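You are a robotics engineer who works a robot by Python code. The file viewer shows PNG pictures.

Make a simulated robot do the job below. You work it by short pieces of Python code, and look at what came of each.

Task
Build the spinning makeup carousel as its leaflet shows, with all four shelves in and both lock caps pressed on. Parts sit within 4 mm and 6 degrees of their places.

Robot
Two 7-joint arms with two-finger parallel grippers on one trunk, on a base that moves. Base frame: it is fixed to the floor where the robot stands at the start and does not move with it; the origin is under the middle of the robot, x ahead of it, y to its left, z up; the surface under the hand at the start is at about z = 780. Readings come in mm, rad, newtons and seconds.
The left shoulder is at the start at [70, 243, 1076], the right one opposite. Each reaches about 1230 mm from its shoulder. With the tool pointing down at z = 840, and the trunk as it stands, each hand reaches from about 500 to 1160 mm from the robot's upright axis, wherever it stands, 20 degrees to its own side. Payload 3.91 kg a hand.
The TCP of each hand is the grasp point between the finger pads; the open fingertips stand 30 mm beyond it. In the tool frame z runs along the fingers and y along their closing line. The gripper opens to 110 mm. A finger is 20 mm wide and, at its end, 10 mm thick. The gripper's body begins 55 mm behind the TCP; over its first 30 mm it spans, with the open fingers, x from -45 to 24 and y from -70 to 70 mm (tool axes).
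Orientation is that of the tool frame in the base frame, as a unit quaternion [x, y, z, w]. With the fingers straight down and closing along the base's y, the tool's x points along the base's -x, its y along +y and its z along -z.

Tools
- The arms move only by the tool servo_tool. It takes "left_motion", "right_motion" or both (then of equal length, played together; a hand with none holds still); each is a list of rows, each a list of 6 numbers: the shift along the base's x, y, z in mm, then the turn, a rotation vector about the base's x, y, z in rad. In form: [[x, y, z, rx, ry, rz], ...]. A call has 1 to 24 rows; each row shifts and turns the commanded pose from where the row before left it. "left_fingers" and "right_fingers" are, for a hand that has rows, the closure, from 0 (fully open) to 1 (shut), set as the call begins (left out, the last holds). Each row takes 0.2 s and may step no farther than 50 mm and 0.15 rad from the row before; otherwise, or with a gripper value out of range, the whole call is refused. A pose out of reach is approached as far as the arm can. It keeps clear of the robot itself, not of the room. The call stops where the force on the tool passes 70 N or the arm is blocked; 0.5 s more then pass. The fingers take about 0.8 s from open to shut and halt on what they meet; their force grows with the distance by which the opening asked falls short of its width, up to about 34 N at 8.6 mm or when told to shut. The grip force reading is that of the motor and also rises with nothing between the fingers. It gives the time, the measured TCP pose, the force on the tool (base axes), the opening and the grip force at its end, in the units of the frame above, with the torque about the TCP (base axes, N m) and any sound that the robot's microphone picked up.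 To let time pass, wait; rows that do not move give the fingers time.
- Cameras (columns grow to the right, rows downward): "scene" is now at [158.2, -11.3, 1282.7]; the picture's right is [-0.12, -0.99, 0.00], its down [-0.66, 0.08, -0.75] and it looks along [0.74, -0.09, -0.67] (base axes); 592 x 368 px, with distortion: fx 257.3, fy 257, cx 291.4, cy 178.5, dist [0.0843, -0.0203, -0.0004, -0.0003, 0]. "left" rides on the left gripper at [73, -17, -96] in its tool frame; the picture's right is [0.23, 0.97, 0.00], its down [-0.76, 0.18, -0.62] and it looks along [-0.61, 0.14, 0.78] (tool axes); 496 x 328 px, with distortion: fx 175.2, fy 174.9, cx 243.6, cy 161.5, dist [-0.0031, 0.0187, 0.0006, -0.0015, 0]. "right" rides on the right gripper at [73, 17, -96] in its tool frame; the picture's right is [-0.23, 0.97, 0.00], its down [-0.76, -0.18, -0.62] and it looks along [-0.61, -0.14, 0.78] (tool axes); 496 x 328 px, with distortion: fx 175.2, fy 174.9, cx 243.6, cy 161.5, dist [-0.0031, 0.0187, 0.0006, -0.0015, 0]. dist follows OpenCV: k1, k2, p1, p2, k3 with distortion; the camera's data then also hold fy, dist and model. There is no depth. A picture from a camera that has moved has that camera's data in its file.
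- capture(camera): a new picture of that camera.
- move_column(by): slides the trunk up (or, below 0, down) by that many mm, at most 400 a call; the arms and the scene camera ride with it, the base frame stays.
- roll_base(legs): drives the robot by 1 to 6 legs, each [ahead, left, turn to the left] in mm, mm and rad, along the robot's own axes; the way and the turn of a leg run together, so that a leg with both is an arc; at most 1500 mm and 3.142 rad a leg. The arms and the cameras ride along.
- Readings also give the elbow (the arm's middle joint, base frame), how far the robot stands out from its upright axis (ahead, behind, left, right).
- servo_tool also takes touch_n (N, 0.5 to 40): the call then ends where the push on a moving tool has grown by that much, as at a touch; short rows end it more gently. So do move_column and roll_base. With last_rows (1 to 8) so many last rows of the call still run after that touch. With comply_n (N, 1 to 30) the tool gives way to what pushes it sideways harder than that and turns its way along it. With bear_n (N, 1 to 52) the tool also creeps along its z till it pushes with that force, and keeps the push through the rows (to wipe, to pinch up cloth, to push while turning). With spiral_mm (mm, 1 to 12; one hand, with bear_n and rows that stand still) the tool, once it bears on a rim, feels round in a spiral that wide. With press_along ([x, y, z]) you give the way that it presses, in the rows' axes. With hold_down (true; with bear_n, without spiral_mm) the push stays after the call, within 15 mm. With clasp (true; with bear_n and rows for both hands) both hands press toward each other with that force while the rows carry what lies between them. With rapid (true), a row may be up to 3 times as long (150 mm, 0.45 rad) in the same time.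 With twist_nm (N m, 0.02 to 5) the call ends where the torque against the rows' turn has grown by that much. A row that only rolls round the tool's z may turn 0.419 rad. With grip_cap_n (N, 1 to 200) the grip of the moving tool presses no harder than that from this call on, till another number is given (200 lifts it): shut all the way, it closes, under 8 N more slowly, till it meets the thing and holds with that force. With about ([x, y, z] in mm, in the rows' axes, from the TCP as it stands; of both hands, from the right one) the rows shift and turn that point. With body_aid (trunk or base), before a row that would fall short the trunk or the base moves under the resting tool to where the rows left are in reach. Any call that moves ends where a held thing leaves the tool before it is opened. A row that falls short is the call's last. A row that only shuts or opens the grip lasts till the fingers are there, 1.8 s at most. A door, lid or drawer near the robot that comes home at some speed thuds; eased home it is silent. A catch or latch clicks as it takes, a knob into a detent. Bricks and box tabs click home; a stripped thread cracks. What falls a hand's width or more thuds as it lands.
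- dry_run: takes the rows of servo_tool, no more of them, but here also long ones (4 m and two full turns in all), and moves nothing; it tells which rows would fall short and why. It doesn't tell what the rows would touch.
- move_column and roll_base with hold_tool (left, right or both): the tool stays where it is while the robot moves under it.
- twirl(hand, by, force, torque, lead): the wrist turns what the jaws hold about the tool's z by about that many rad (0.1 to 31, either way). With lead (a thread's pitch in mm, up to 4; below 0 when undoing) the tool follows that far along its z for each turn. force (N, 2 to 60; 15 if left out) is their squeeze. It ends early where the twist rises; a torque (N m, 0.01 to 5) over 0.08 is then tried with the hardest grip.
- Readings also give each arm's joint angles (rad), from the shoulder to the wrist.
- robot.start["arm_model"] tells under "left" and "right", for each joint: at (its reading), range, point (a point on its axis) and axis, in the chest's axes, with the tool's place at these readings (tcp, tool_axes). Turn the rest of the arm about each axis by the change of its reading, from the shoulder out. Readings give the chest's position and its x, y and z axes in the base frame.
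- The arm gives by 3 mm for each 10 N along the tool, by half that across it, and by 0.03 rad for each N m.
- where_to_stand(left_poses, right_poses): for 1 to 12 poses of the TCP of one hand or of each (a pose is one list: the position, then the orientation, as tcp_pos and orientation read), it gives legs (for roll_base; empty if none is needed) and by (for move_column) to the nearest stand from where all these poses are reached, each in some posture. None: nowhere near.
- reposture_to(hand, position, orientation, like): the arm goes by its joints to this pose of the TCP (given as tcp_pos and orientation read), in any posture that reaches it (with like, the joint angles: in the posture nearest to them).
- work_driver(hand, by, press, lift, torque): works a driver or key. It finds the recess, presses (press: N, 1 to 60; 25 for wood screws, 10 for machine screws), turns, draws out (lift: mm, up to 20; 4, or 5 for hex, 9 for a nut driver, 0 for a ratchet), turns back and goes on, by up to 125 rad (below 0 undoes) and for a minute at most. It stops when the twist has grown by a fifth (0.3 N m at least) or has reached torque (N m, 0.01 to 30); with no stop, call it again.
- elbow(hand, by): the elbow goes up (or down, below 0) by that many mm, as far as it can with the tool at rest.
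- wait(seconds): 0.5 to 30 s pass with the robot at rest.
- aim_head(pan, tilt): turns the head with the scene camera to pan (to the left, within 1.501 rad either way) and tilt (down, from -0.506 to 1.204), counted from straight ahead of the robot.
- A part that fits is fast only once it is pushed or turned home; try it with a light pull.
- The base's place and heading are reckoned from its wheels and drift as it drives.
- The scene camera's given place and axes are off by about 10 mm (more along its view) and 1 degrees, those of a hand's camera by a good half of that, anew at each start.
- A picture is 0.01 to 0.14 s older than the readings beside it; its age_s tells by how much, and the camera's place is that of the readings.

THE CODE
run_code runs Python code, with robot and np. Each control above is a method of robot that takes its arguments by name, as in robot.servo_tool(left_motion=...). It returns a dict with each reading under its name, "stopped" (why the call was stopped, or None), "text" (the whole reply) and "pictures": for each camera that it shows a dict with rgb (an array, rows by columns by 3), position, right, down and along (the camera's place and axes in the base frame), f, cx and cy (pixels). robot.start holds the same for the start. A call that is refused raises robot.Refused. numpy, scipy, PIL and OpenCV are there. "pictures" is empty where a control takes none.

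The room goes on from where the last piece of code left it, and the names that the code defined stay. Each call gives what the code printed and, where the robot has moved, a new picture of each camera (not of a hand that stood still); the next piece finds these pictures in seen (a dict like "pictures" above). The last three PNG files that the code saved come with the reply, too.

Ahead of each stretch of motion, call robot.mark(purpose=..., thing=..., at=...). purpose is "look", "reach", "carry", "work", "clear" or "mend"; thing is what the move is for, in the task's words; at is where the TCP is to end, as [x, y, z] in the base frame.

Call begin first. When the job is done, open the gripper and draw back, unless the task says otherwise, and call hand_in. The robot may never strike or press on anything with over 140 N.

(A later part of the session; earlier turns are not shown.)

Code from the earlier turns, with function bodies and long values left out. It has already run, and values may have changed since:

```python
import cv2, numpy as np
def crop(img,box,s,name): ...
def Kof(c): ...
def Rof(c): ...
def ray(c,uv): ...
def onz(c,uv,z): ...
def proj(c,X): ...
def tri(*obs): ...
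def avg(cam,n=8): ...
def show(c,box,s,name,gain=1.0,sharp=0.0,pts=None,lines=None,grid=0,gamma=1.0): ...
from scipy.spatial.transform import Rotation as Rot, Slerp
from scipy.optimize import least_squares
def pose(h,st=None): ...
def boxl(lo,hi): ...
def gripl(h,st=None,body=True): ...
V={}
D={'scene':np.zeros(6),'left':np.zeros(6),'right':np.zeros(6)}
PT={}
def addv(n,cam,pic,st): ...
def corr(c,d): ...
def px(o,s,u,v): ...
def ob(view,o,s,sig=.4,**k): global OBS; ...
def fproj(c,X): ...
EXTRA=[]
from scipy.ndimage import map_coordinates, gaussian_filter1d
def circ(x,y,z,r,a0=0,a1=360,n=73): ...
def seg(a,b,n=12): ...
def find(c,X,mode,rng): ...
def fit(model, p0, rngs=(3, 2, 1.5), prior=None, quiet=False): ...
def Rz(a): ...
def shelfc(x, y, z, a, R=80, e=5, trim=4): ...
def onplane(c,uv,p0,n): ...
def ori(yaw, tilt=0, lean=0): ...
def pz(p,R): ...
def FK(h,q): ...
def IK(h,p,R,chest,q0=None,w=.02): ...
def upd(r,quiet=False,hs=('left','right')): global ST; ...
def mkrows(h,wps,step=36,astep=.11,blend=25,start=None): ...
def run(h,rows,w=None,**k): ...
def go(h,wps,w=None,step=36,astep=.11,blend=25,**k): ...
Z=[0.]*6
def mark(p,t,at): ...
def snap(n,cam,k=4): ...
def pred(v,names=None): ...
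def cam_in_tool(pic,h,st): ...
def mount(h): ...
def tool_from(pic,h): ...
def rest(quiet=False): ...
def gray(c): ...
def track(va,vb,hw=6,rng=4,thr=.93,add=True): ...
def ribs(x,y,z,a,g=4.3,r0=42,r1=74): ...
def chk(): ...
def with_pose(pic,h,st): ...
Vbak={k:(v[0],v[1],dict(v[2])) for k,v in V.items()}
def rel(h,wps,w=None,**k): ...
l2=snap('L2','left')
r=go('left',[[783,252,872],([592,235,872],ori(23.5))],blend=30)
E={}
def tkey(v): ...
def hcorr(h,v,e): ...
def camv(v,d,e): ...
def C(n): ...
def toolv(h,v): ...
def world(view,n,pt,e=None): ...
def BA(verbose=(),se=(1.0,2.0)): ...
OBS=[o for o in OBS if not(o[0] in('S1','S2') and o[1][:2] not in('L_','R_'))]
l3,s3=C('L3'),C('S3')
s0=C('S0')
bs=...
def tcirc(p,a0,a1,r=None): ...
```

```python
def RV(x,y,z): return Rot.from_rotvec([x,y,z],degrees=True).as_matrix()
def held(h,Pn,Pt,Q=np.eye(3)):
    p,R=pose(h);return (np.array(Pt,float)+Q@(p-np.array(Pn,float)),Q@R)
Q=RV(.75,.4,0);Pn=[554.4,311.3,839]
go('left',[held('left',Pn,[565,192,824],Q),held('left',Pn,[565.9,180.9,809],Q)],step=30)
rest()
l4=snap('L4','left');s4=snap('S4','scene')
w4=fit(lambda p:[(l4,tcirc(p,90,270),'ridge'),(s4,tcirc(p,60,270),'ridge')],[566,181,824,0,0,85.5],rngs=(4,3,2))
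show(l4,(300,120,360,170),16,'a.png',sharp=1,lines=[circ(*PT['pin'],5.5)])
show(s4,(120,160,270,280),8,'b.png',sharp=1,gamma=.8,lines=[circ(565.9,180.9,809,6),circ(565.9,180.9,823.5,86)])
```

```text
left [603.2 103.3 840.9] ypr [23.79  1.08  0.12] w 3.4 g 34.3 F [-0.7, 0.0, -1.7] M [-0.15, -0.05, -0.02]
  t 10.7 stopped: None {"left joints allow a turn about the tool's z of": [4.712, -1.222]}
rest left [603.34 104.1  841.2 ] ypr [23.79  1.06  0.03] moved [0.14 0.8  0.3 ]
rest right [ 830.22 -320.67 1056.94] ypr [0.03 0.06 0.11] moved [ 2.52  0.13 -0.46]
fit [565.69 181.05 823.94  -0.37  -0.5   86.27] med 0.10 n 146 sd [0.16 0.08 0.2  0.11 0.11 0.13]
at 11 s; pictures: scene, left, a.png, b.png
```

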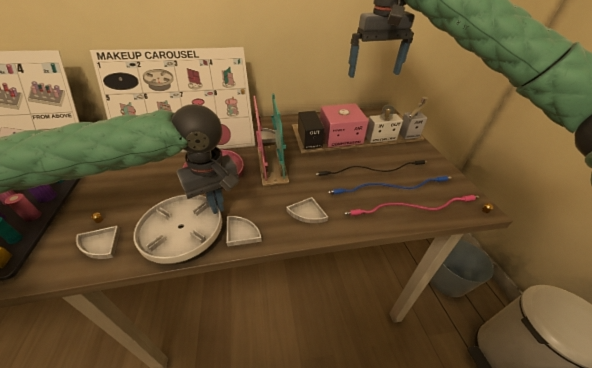

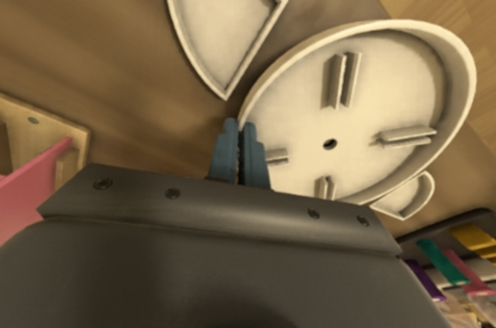

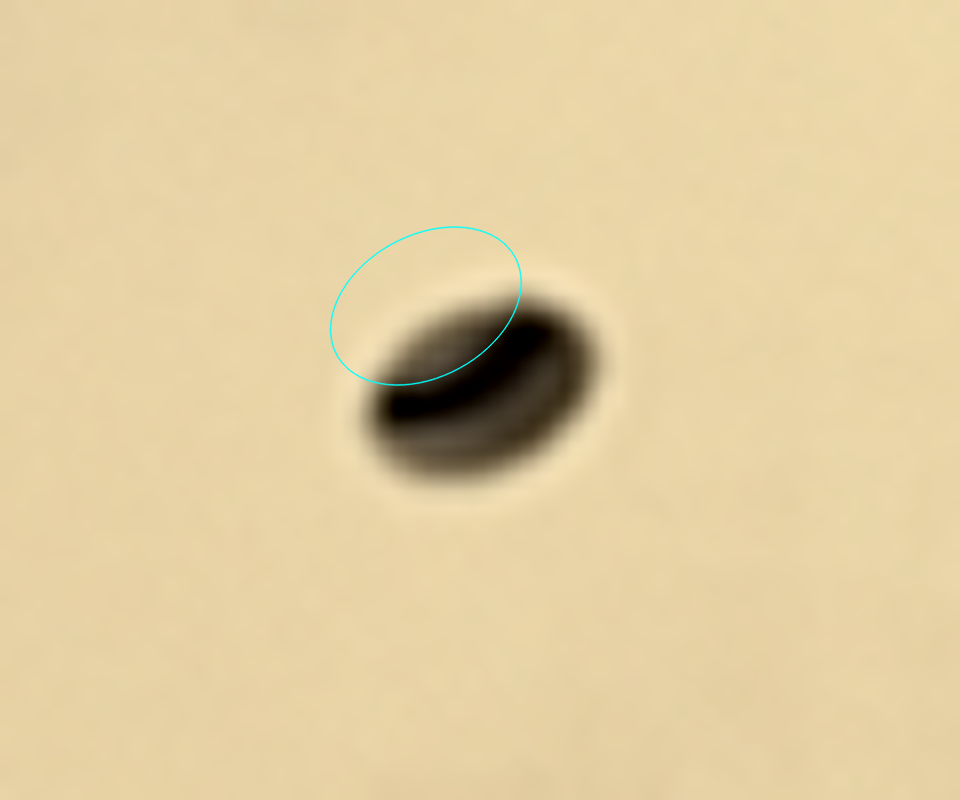

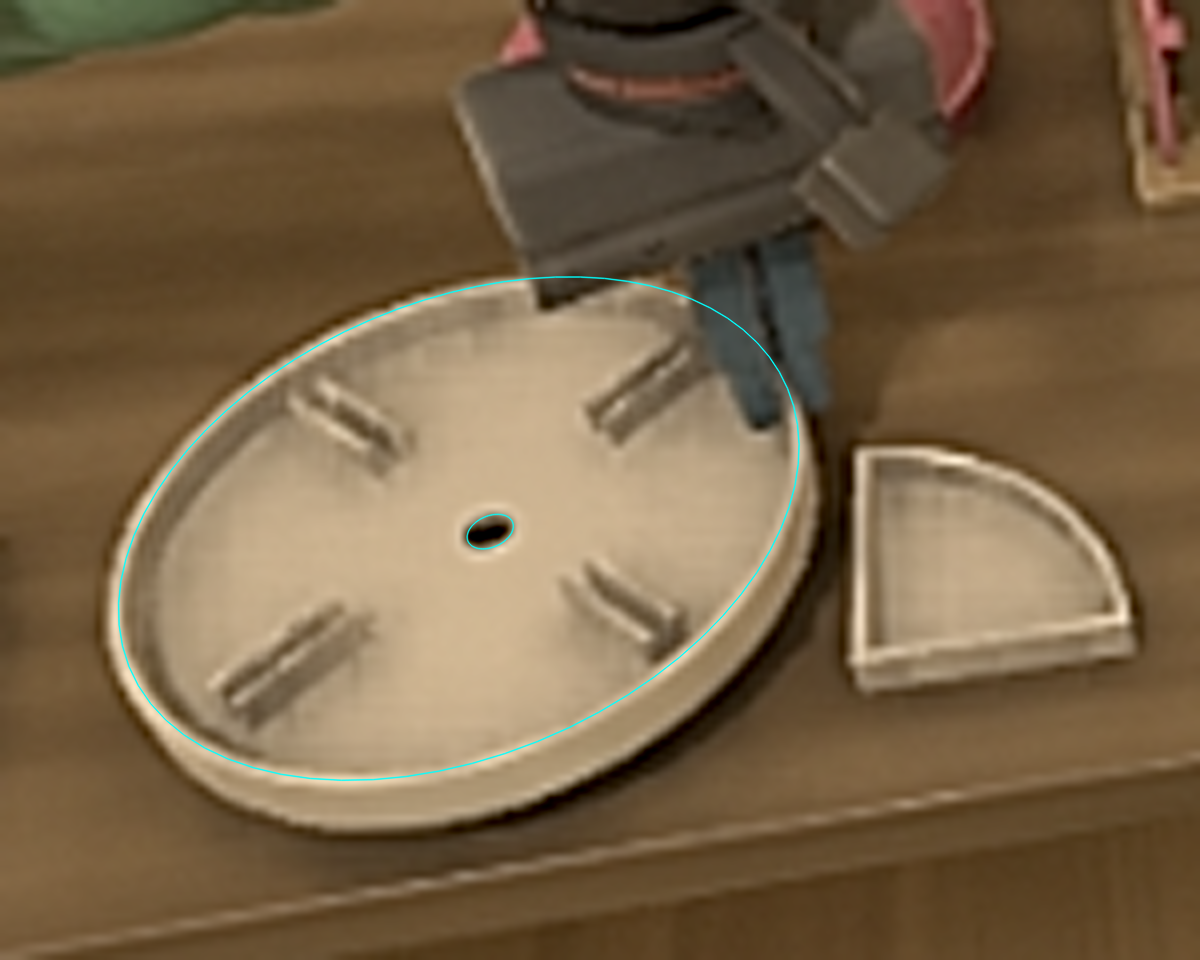

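```python
r=run('left',[[0,0,-2,0,0,0]]*10,touch_n=3)
print(r['text'][:200])
rest()
l5=snap('L5','left');s5=snap('S5','scene')
w5=fit(lambda p:[(l5,tcirc(p,90,270),'ridge'),(s5,tcirc(p,60,270),'ridge')],[566,181,pose('left')[0][2]-17.3,0,0,86],rngs=(4,3,2))
show(l5,(280,100,380,180),10,'a.png',sharp=1)
show(s5,(120,160,270,280),7,'b.png',sharp=1,gamma=.8)
```

```text
left [603.  104.  834.7] ypr [23.77  1.06  0.01] w 3.4 g 33.3 F [0.0, 0.3, -0.8] M [-0.12, -0.03, -0.01]
  t 12.1 stopped: stopped in row 4 (left hand): the force on the tool changed by as much as was asked; the commanded pose now lies on the row's line, as far along as the tool got {"left joints allow a turn about the tool's z of": [4.712, -1.222], 'stopped in row 4 (left hand)': "the force on the tool changed by as much as was asked; the commanded pose now lies on the row's line, as far along as the tool got"}
t: 12.1
left_tcp_pos: [603.0, 104.0, 834.7]
left_orientation: [-0.206, 0.979, 0.009, -0.002]
left_force: [0.0, 0.3, -0.8]
left_moment: [-0.12, -0.03, -0.01]
left_gripper_width: 3.4
left_grip_force: 33
rest left [603.9  103.65 835.95] ypr [23.8   1.04  0.06] moved [ 0.9  -0.35  1.25]
rest right [ 830.13 -320.45 1057.05] ypr [0.04 0.05 0.11] moved [ 2.53  0.15 -0.35]
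fit [566.61 181.11 818.51  -0.48  -0.36  86.89] med 0.10 n 146 sd [0.16 0.08 0.21 0.11 0.12 0.14]
at 12 s; pictures: scene, left, a.png, b.png
```

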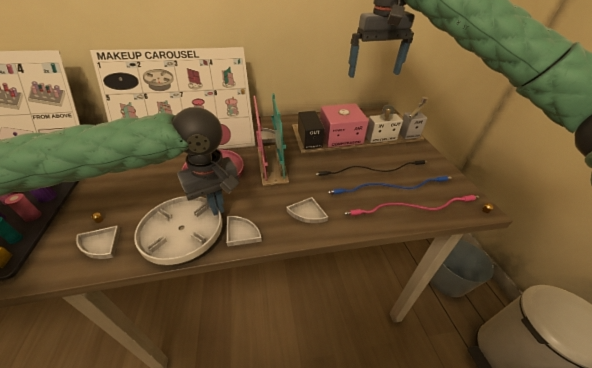

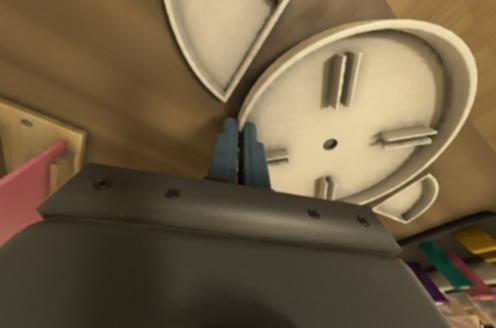

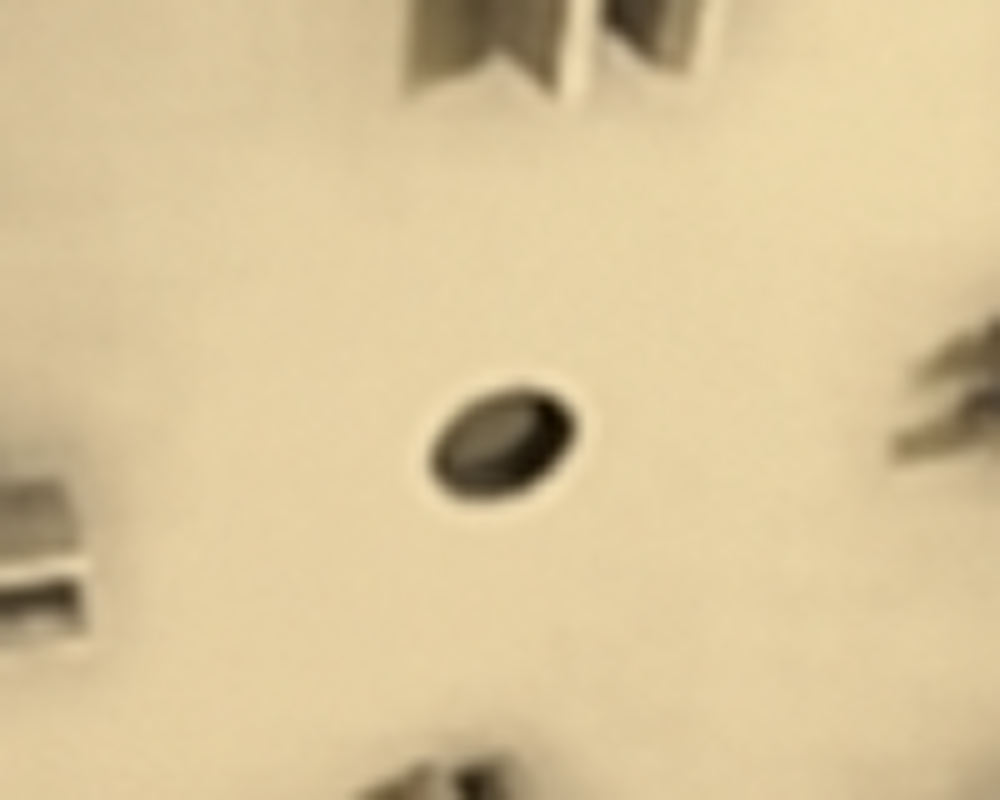

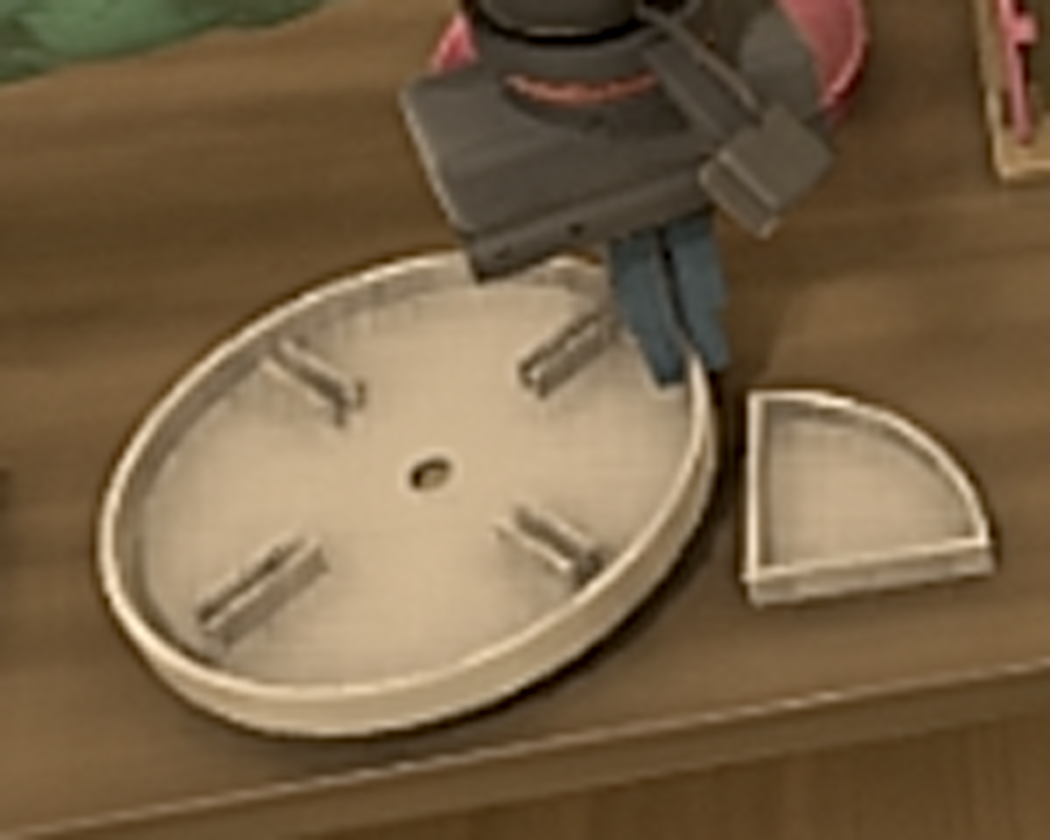

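```python
mark('work','press the white tray home on the pin',[604,104,827])
r=run('left',[[0,0,-1.5,0,0,0]]*8,touch_n=6)
rest()
l5=snap('L5','left');s5=snap('S5','scene')
w5=fit(lambda p:[(l5,tcirc(p,90,270),'ridge'),(s5,tcirc(p,60,270),'ridge')],[566,181,pose('left')[0][2]-17.3,0,0,86],rngs=(5,4,3,2))
show(l5,(280,100,380,180),10,'a.png',sharp=1)
show(s5,(120,160,270,280),7,'b.png',sharp=1,gamma=.8)
```

```text
left [602.9 104.7 829.6] ypr [23.79  1.17 -0.01] w 3.4 g 34.0 F [0.1, -0.8, -2.2] M [-0.15, -0.11, 0.02]
  t 13.8 stopped: stopped in row 6 (left hand): the force on the tool changed by as much as was asked; the commanded pose now lies on the row's line, as far along as the tool got {"left joints allow a turn about the tool's z of": [4.712, -1.222], 'stopped in row 6 (left hand)': "the force on the tool changed by as much as was asked; the commanded pose now lies on the row's line, as far along as the tool got"}
rest left [603.49 103.2  830.73] ypr [23.81  1.04 -0.  ] moved [ 0.59 -1.5   1.13]
rest right [ 830.3  -320.55 1056.82] ypr [0.04 0.06 0.13] moved [ 2.5   0.25 -0.38]
fit [566.13 180.84 813.02  -0.43  -0.39  86.97] med 0.12 n 146 sd [0.18 0.09 0.22 0.13 0.12 0.15]
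at 14 s; pictures: scene, left, a.png, b.png
```

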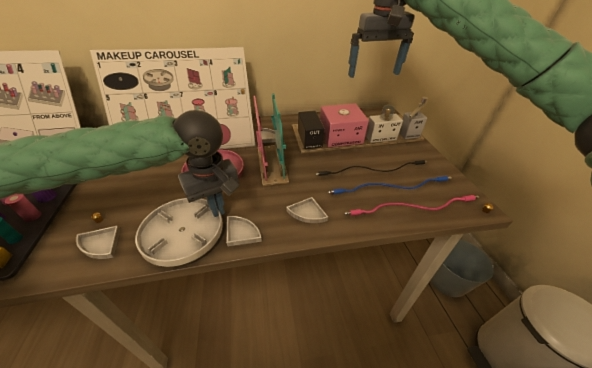

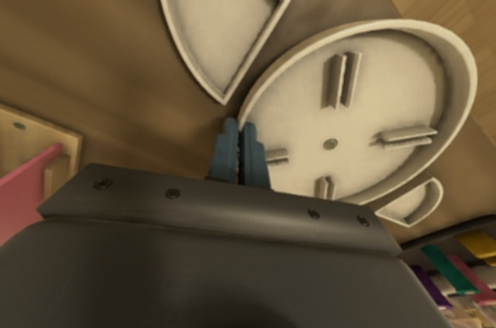

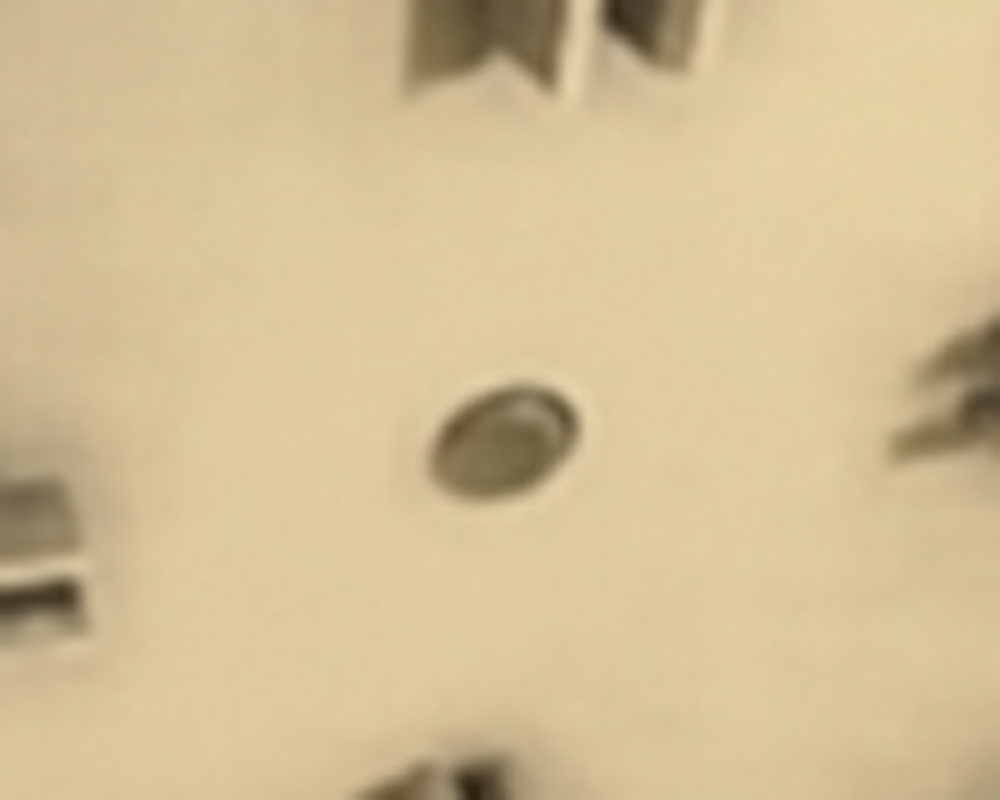

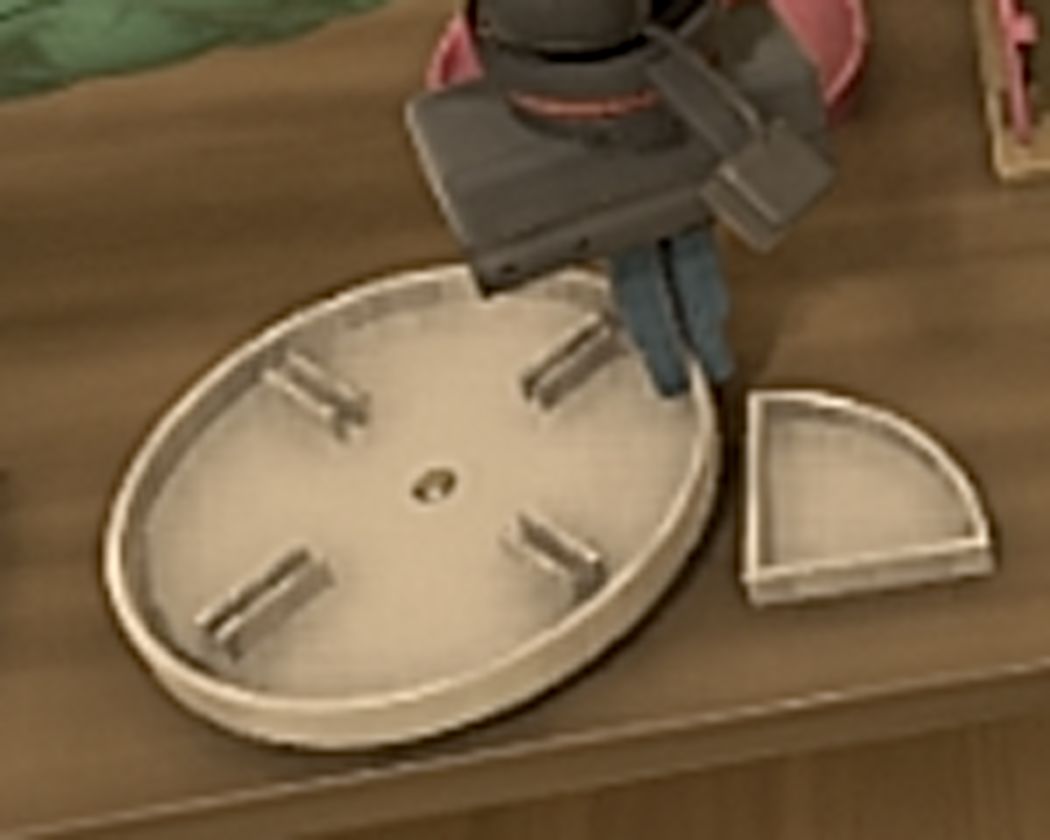

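```python
mark('clear','white bottom tray',[603,103,870])
run('left',[[0,0,-.8,0,0,0],Z],w=20)
mark('reach','pink panel',[799,-7,957])
go('left',[[604,103,885],([680,72,1005],ori(12)),([799,-7.3,1020],ori(2.2))],blend=35)
rest()
l6=snap('L6','left');s6=snap('S6','scene')
w6=fit(lambda p:[(s6,circ(p[0],p[1],812.3,p[2]),'ridge')],[566,181,86],rngs=(4,3,2))
show(l6,(100,0,400,200),5,'a.png',sharp=1,grid=20)
show(s6,(120,160,270,280),7,'b.png',sharp=1,gamma=.8,lines=ribs(w6[0],w6[1],809,45,4.7))
show(s6,(200,20,320,200),6,'c.png',sharp=1,gamma=.8,lines=gripl('left',body=False))
```

```text
left [602.7 103.5 828. ] ypr [23.79  1.17 -0.01] w 20.3 g 0.1 F [-0.8, 0.9, -0.5] M [-0.02, -0.02, -0.02]
  t 14.6 stopped: None {"left joints allow a turn about the tool's z of": [4.712, -1.222]}
left [ 801.5   -4.9 1019.3] ypr [ 1.83 -0.   -0.11] w 20.3 g 0.0 F [-0.1, 0.1, 0.4] M [-0.03, -0.01, 0.0]
  t 17.5 stopped: None {"left joints allow a turn about the tool's z of": [4.189, -1.745]}
rest left [ 801.79   -5.94 1019.26] ypr [ 1.86  0.06 -0.11] moved [ 0.29 -1.04 -0.04]
rest right [ 830.13 -320.56 1056.95] ypr [0.05 0.05 0.11] moved [ 2.53  0.14 -0.45]
fit [564.27 181.62  85.46] med 0.10 n 73 sd [0.15 0.13 0.1 ]
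at 17 s; pictures: scene, left, a.png, b.png, c.png
```

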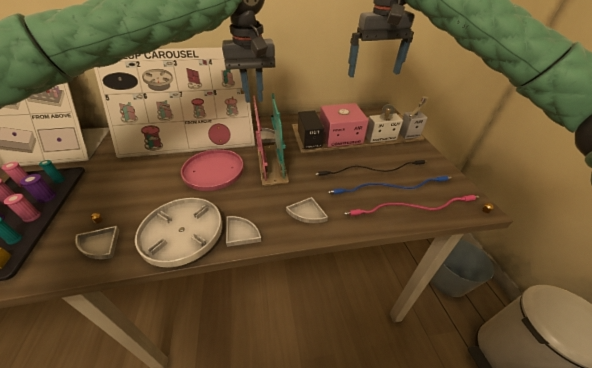

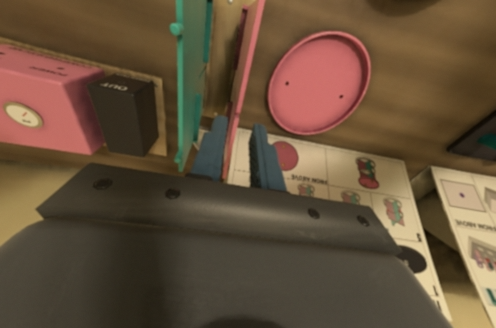

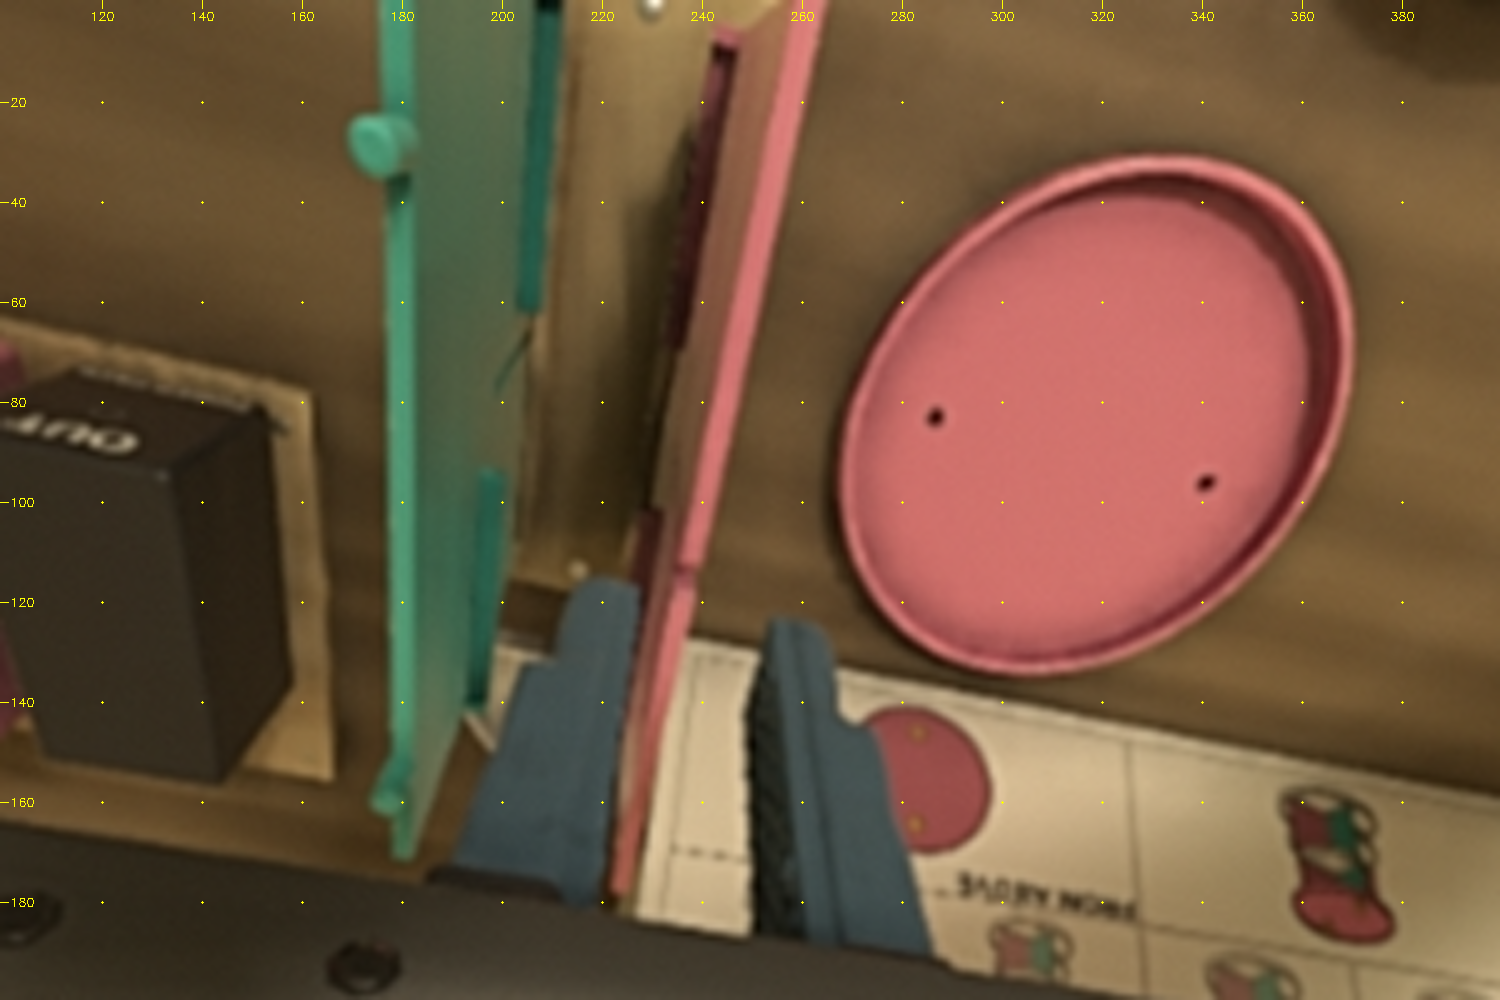

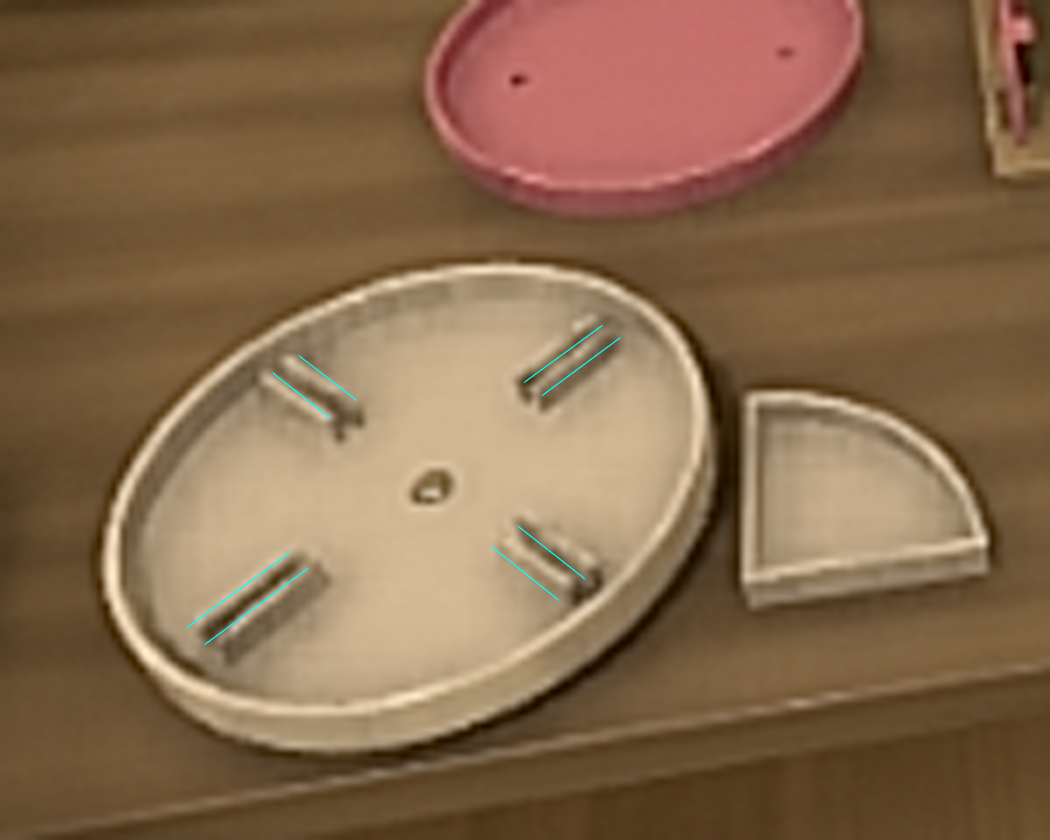

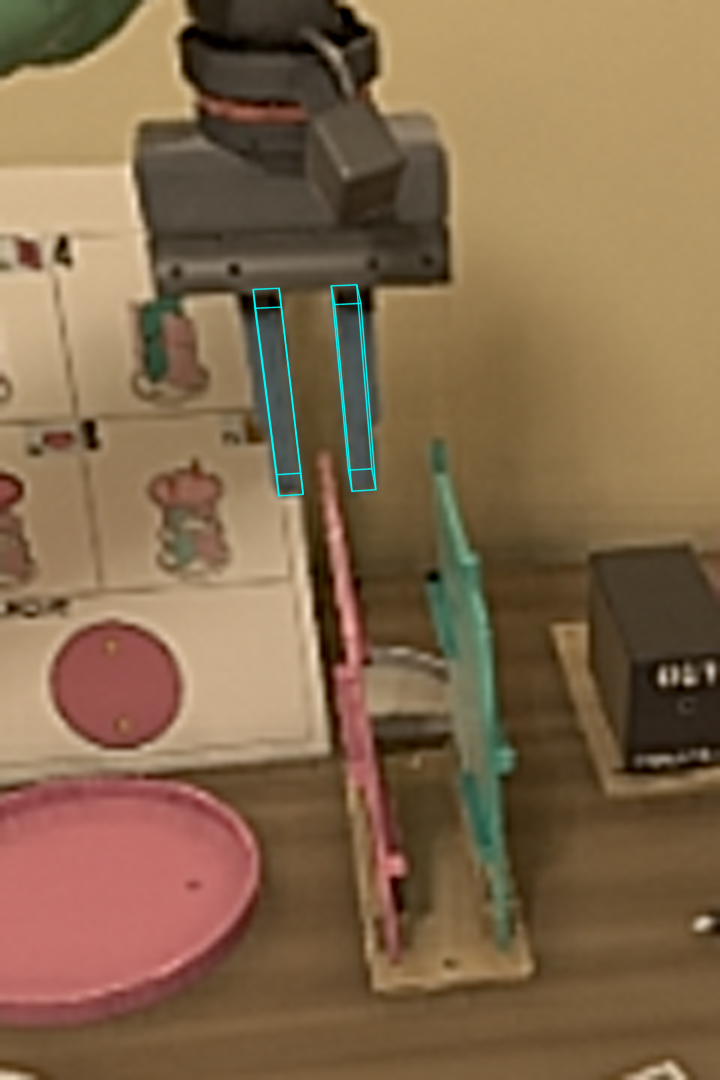

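```python
def blob(v,u,sign=-1,r=3.5):
    g=gray(V[v][1]);u=np.array(u,float)
    for i in range(6):
        a=np.arange(-r-1,r+1.01,.25);X,Y=np.meshgrid(u[0]+a,u[1]+a);I=sign*map_coordinates(g,[Y,X],order=3,mode='nearest');d=np.hypot(X-u[0],Y-u[1])
        bg=np.median(I[(d>r)&(d<r+1)]);W=np.clip(I-bg-.35*(I[d<r].max()-bg),0,None)*(d<r)
        u=np.array([(W*X).sum(),(W*Y).sum()])/W.sum()
    return tuple(u)
print({k:np.round(v,2).tolist() for k,v in track('S0','S6',add=False).items()})
pr=pred('L6');print(pr)
ob('L6',(100,0),5,.4,ph2=(936,416),ph1=(1206,483),lfd1=(918,732),lfd2=(914,824),lfx1=(1128,738),brdN=(311,394),brdF=(334,780),pslot=(685,574),pfar=(620,894),gfar=(403,858),peg1=(368,141),peg2=(383,802))
ob('L6',(0,0),1,.4,hd1=blob('L6',(463,196)))
ob('L0',(0,0),7,.6,pslot=(135,598),pfar=(393,1005),gfar=(82,966))
ob('S6',(200,20),6,.4,L_s3=(176,272),L_s2=(234,269),L_s1=(373,263),L_s0=(428,261))
ob('S6',(200,20),6,.6,pfar=(323,452),peg2=(438,441),peg1=(473,563))
BA(['pin','pslot','pfar','gfar','peg1','peg2','ph1','ph2'])
l6,s6=C('L6'),C('S6');print(toolv('left','L6')[0])
pe=fit(lambda p:[(l6,seg([-70,0,0],[75,0,0],40)@Rz(p[1]).T+[PT['pslot'][0],p[0],PT['pslot'][2]],'ridge')][:0]+[(l6,seg([-70,s*p[2],0],[-5,s*p[2],0],30)@Rz(p[1]).T+[PT['pslot'][0],p[0],PT['pslot'][2]],'edge') for s in(-1,1)],[PT['pslot'][1],2,2])
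print('pink near corners',onplane(s6,[px((200,20),6,395,962),px((200,20),6,354,655)],PT['pslot'],[1,0,0])[:0],onz(s6,px((200,20),6,395,962),786),onz(s6,px((200,20),6,504,945),786))
show(C('L3'),(0,0,496,328),1,'a.png')
show(C('L5'),(0,80,130,240),7,'a.png',sharp=1,grid=10)
```

```text
{'ph1': [-0.17, -0.02], 'lfB': [-0.05, -0.06], 'lfd1': [-0.07, -0.0], 'lfd2': [-0.07, 0.02], 'lfx1': [0.11, 0.2], 'ro1': [0.01, -0.0], 'ro2': [-0.23, 0.06], 'ro3': [-0.11, 0.03], 'j1': [0.07, -0.01], 'j2': [0.04, 0.03], 'j3': [-0.05, -0.03], 'j4': [-0.02, -0.08], 'j5': [0.1, -0.05], 'gauge': [0.02, -0.06], 'plug': [-0.15, 0.07], 'brdF': [0.1, 0.02], 'pb1': [-0.03, 0.12], 'pb2': [0.27, 0.19]}
{'brdF': array([166.54, 154.93]), 'brdN': array([161.27,  79.45]), 'gauge': array([ 22.6, 115.1]), 'j1': array([59.85, 67.95]), 'lfA': array([389.03, 166.37]), 'lfB': array([233.84, 131.09]), 'lfd1': array([283.29, 145.67]), 'lfd2': array([282.81, 164.05]), 'lfx1': array([326.11, 147.59]), 'pb1': array([ 90.59, 154.61]), 'ph1': array([341.27,  95.84]), 'ph2': array([286.85,  82.75]), 'whole': array([410.11, 111.92]), 'hd1': array([461.5 , 194.56])}
scene [  0.85 -11.29   5.84  -4.03  16.28   9.25] +- [1.94 2.62 1.51 3.75 2.41 1.89]
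left [ 3.92  5.98 -2.78 -3.92  2.06  3.87] +- [0.28 0.59 0.81 3.72 2.23 1.97]
right [-0.77  0.04  1.56  2.07  3.02 -1.82] +- [0.35 0.6  0.81 4.39 3.06 2.47]
('left', '0') [ 0.71 -0.54 -0.69  0.56 -0.51 -0.13]
('left', '1') [-0.81  1.05  0.42  0.09  0.78  0.59]
('left', '2') [ 0.47 -0.28  0.36  0.09 -0.1  -0.22]
('left', '3') [-0.27 -0.13 -0.56 -0.28 -0.97  0.33]
('left', '6') [ 0.19 -0.03 -0.04 -0.25  0.41  0.06]
('right', '0') [-0.43  0.05  0.39  0.39  0.22  0.12]
pin [565.76 180.75 800.52] +- [1.03 0.74 2.13]
pslot [799.39  -8.88 964.82] +- [0.94 0.67 1.27]
pfar [883.49  -5.   966.03] +- [1.32 0.74 1.34]
gfar [885.51 -56.95 965.61] +- [1.44 0.92 1.46]
peg1 [746.93 -63.1  977.23] +- [0.92 0.83 1.89]
peg2 [855.58 -57.9  980.88] +- [2.71 1.   2.83]
ph1 [791.83 189.45 782.  ] +- [0.97 0.67 1.31]
ph2 [796.26  79.58 782.29] +- [1.02 0.71 1.24]
L0 rms 0.21 []
L1 rms 0.20 []
L2 rms 0.10 []
L3 rms 0.07 []
L6 rms 0.12 []
R0 rms 0.11 []
S0 rms 0.24 []
S1 rms 0.16 []
S3 rms 0.18 []
S6 rms 0.08 []
[ 801.98   -5.96 1019.22]
fit [-8.34  2.15  2.03] med 0.09 n 60 sd [0.08 0.1  0.03]
pink near corners [] [720.79 -16.9  786.  ] [726.15 -69.78 786.  ]
at 17 s; pictures: a.png
```

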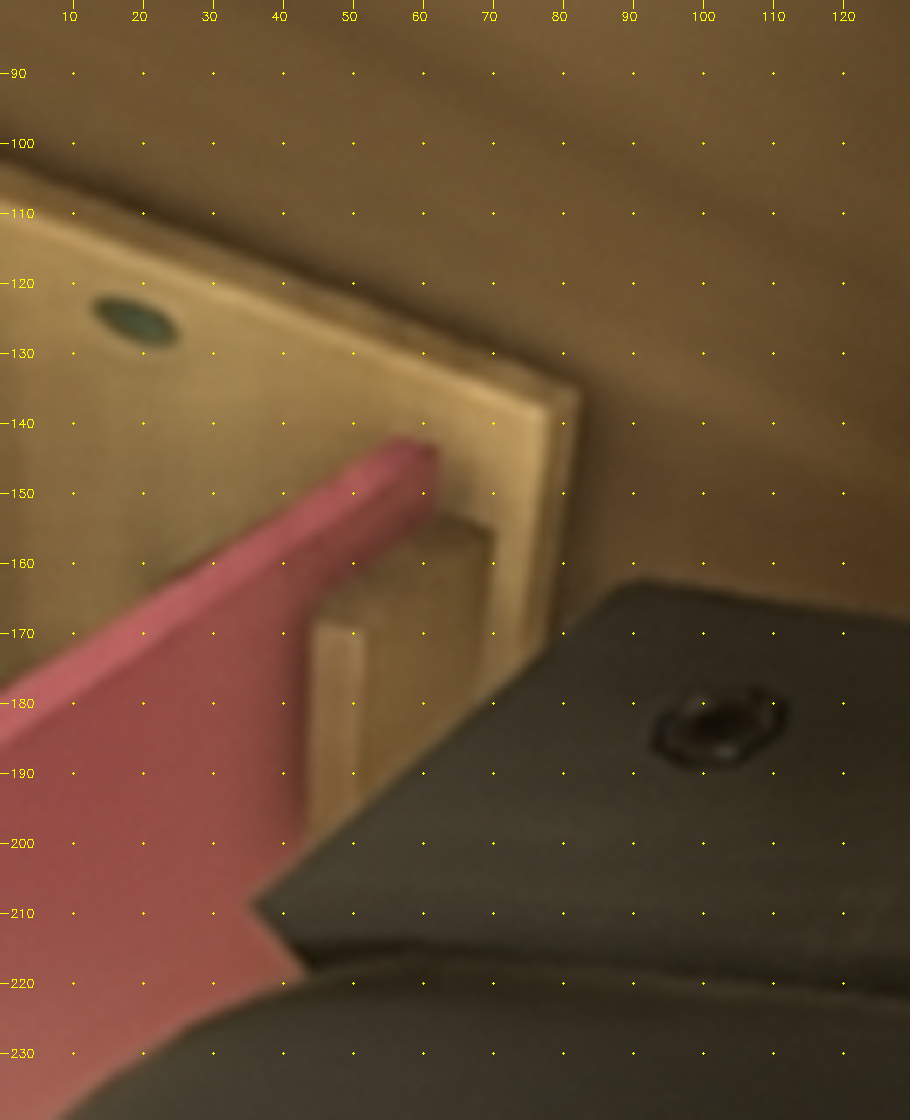

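```python
def go(h,wps,w=None,step=36,astep=.11,blend=25,**k):
    rest(True);return run(h,mkrows(h,wps,step,astep,blend),w,**k)
r=go('left',[([801,-11,1000],ori(2.15)),[801,-12.3,955]],step=22)
r=run('left',[Z],w=0)
rest()
l7=snap('L7','left');s7=snap('S7','scene')
show(l7,(100,0,400,200),4,'a.png',sharp=1,grid=20)
show(s7,(200,50,320,200),6,'c.png',sharp=1,gamma=.8,lines=gripl('left',body=False))
```

```text
left [799.6 -12.7 955.4] ypr [ 2.52 -0.23  0.12] w 20.3 g 0.0 F [-0.1, 0.6, 1.2] M [0.03, -0.01, 0.0]
  t 18.8 stopped: None {"left joints allow a turn about the tool's z of": [4.189, -1.745]}
left [799.8 -12.6 955.8] ypr [ 2.41 -0.34  0.01] w 3.7 g 34.2 F [-0.3, 0.7, -1.0] M [0.0, 0.07, 0.05]
  t 19.6 stopped: None {'left_mean force': [0.05, -0.19, 0.12], 'right_mean force': [0.05, 0.22, 0.19], "left joints allow a turn about the tool's z of": [4.189, -1.745]}
rest left [798.27 -13.55 955.78] ypr [ 2.5  -0.3   0.26] moved [-1.53 -0.95 -0.02]
rest right [ 830.22 -320.74 1056.94] ypr [0.04 0.06 0.11] moved [ 2.52  0.16 -0.36]
at 20 s; pictures: scene, left, a.png, c.png
```

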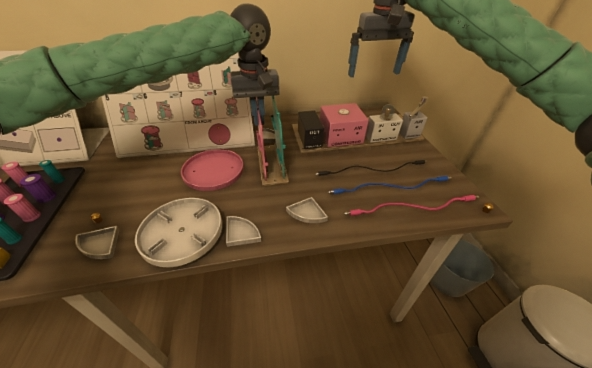

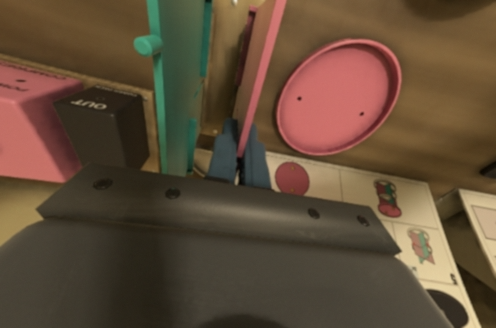

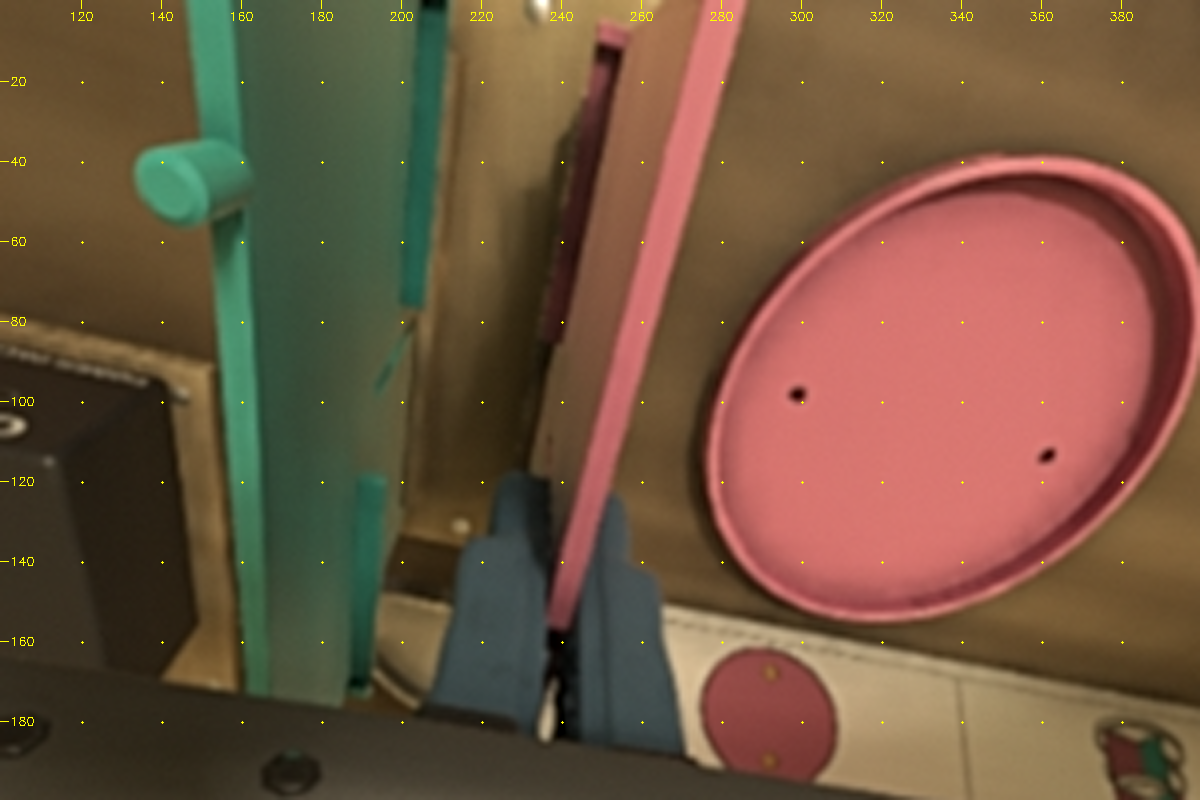

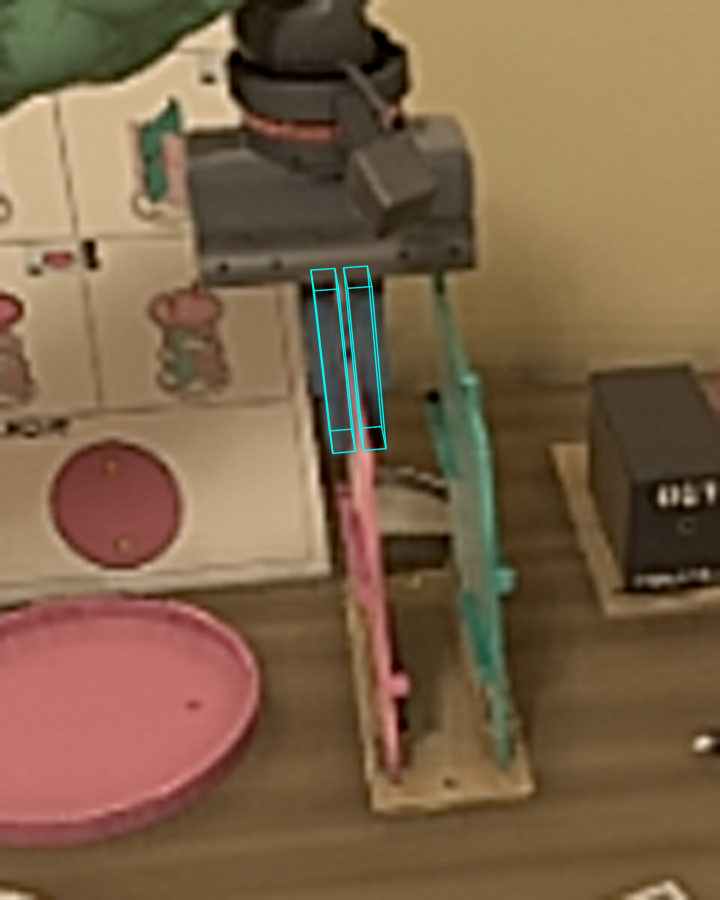

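```python
CMD={'left':(np.array([798.3,-13.6,955.8]),ori(2.5,-.1,.1)),'right':(np.array([829.,-320.2,1057.6]),ori(0.05))}
def run2(mo,ws={},**k):
    n=len(next(iter(mo.values())))
    for i in range(0,n,24):
        a={h+'_motion':[[float(v) for v in r] for r in rows[i:i+24]] for h,rows in mo.items()}
        for h,w in ws.items():
            if w is not None: a[h+'_fingers']=float(np.clip(1-w/110,0,1))
        r=upd(robot.servo_tool(**a,**k),hs=tuple(mo))
        for h in mo:
            p,R=CMD[h]
            for q in a[h+'_motion']: p=p+q[:3];R=Rot.from_rotvec(q[3:]).as_matrix()@R
            CMD[h]=(p,R)
        if r['stopped'] or 'bear_n' in k or 'comply_n' in k:
            rest(True)
            for h in mo: CMD[h]=pose(h)
        if r['stopped']: break
    return r
def run(h,rows,w=None,**k): return run2({h:rows},{h:w},**k)
def plan(h,wps,step=36,astep=.11,blend=25): return mkrows(h,wps,step,astep,blend,start=CMD[h])
def go(h,wps,w=None,step=36,astep=.11,blend=25,**k):
    rows=plan(h,wps,step,astep,blend)
    t=robot.dry_run(**{h+'_motion':rows[:24]})['text']
    if 'every row is in reach' not in t: raise Exception(t)
    return run(h,rows,w,**k)
ob('L7',(100,0),4,.4,ph2=(797,394),ph1=(1047,455),lfd1=(770,672),lfd2=(768,760),brdN=(214,368),peg1=(168,188))
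mark('carry','pink panel into the tray channels',[564,179,968])
p,R=CMD['left']
go('left',[p+[0,0,62],([715,70,1017],ori(14)),([575,172,1012],ori(44)),([563.8,179,989],ori(45.3))],blend=22,step=34)
rest()
l8=snap('L8','left');s8=snap('S8','scene')
show(l8,(130,0,370,160),6,'a.png',sharp=1.5,grid=10,gamma=.9)
show(s8,(100,70,250,280),6,'b.png',sharp=1,gamma=.8,grid=10)
```

```text
left [ 768.1   16.8 1016.4] ypr [ 6.42 -0.48 -0.32] w 0.0 g 24.9 F [1.0, 0.7, 1.1] M [-0.04, -0.01, -0.02]
  t 20.8 stopped: stopped in row 4 (left hand): the held thing left the tool; the commanded pose is now the measured one {"left joints allow a turn about the tool's z of": [4.189, -1.571], 'stopped in row 4 (left hand)': 'the held thing left the tool; the commanded pose is now the measured one'}
rest left [ 767.87   16.87 1018.27] ypr [ 6.23 -0.42 -0.23] moved [0. 0. 0.]
rest right [ 829.53 -319.18 1059.08] ypr [ 0.04 -0.07  0.11] moved [0. 0. 0.]
at 21 s; pictures: scene, left, a.png, b.png
```

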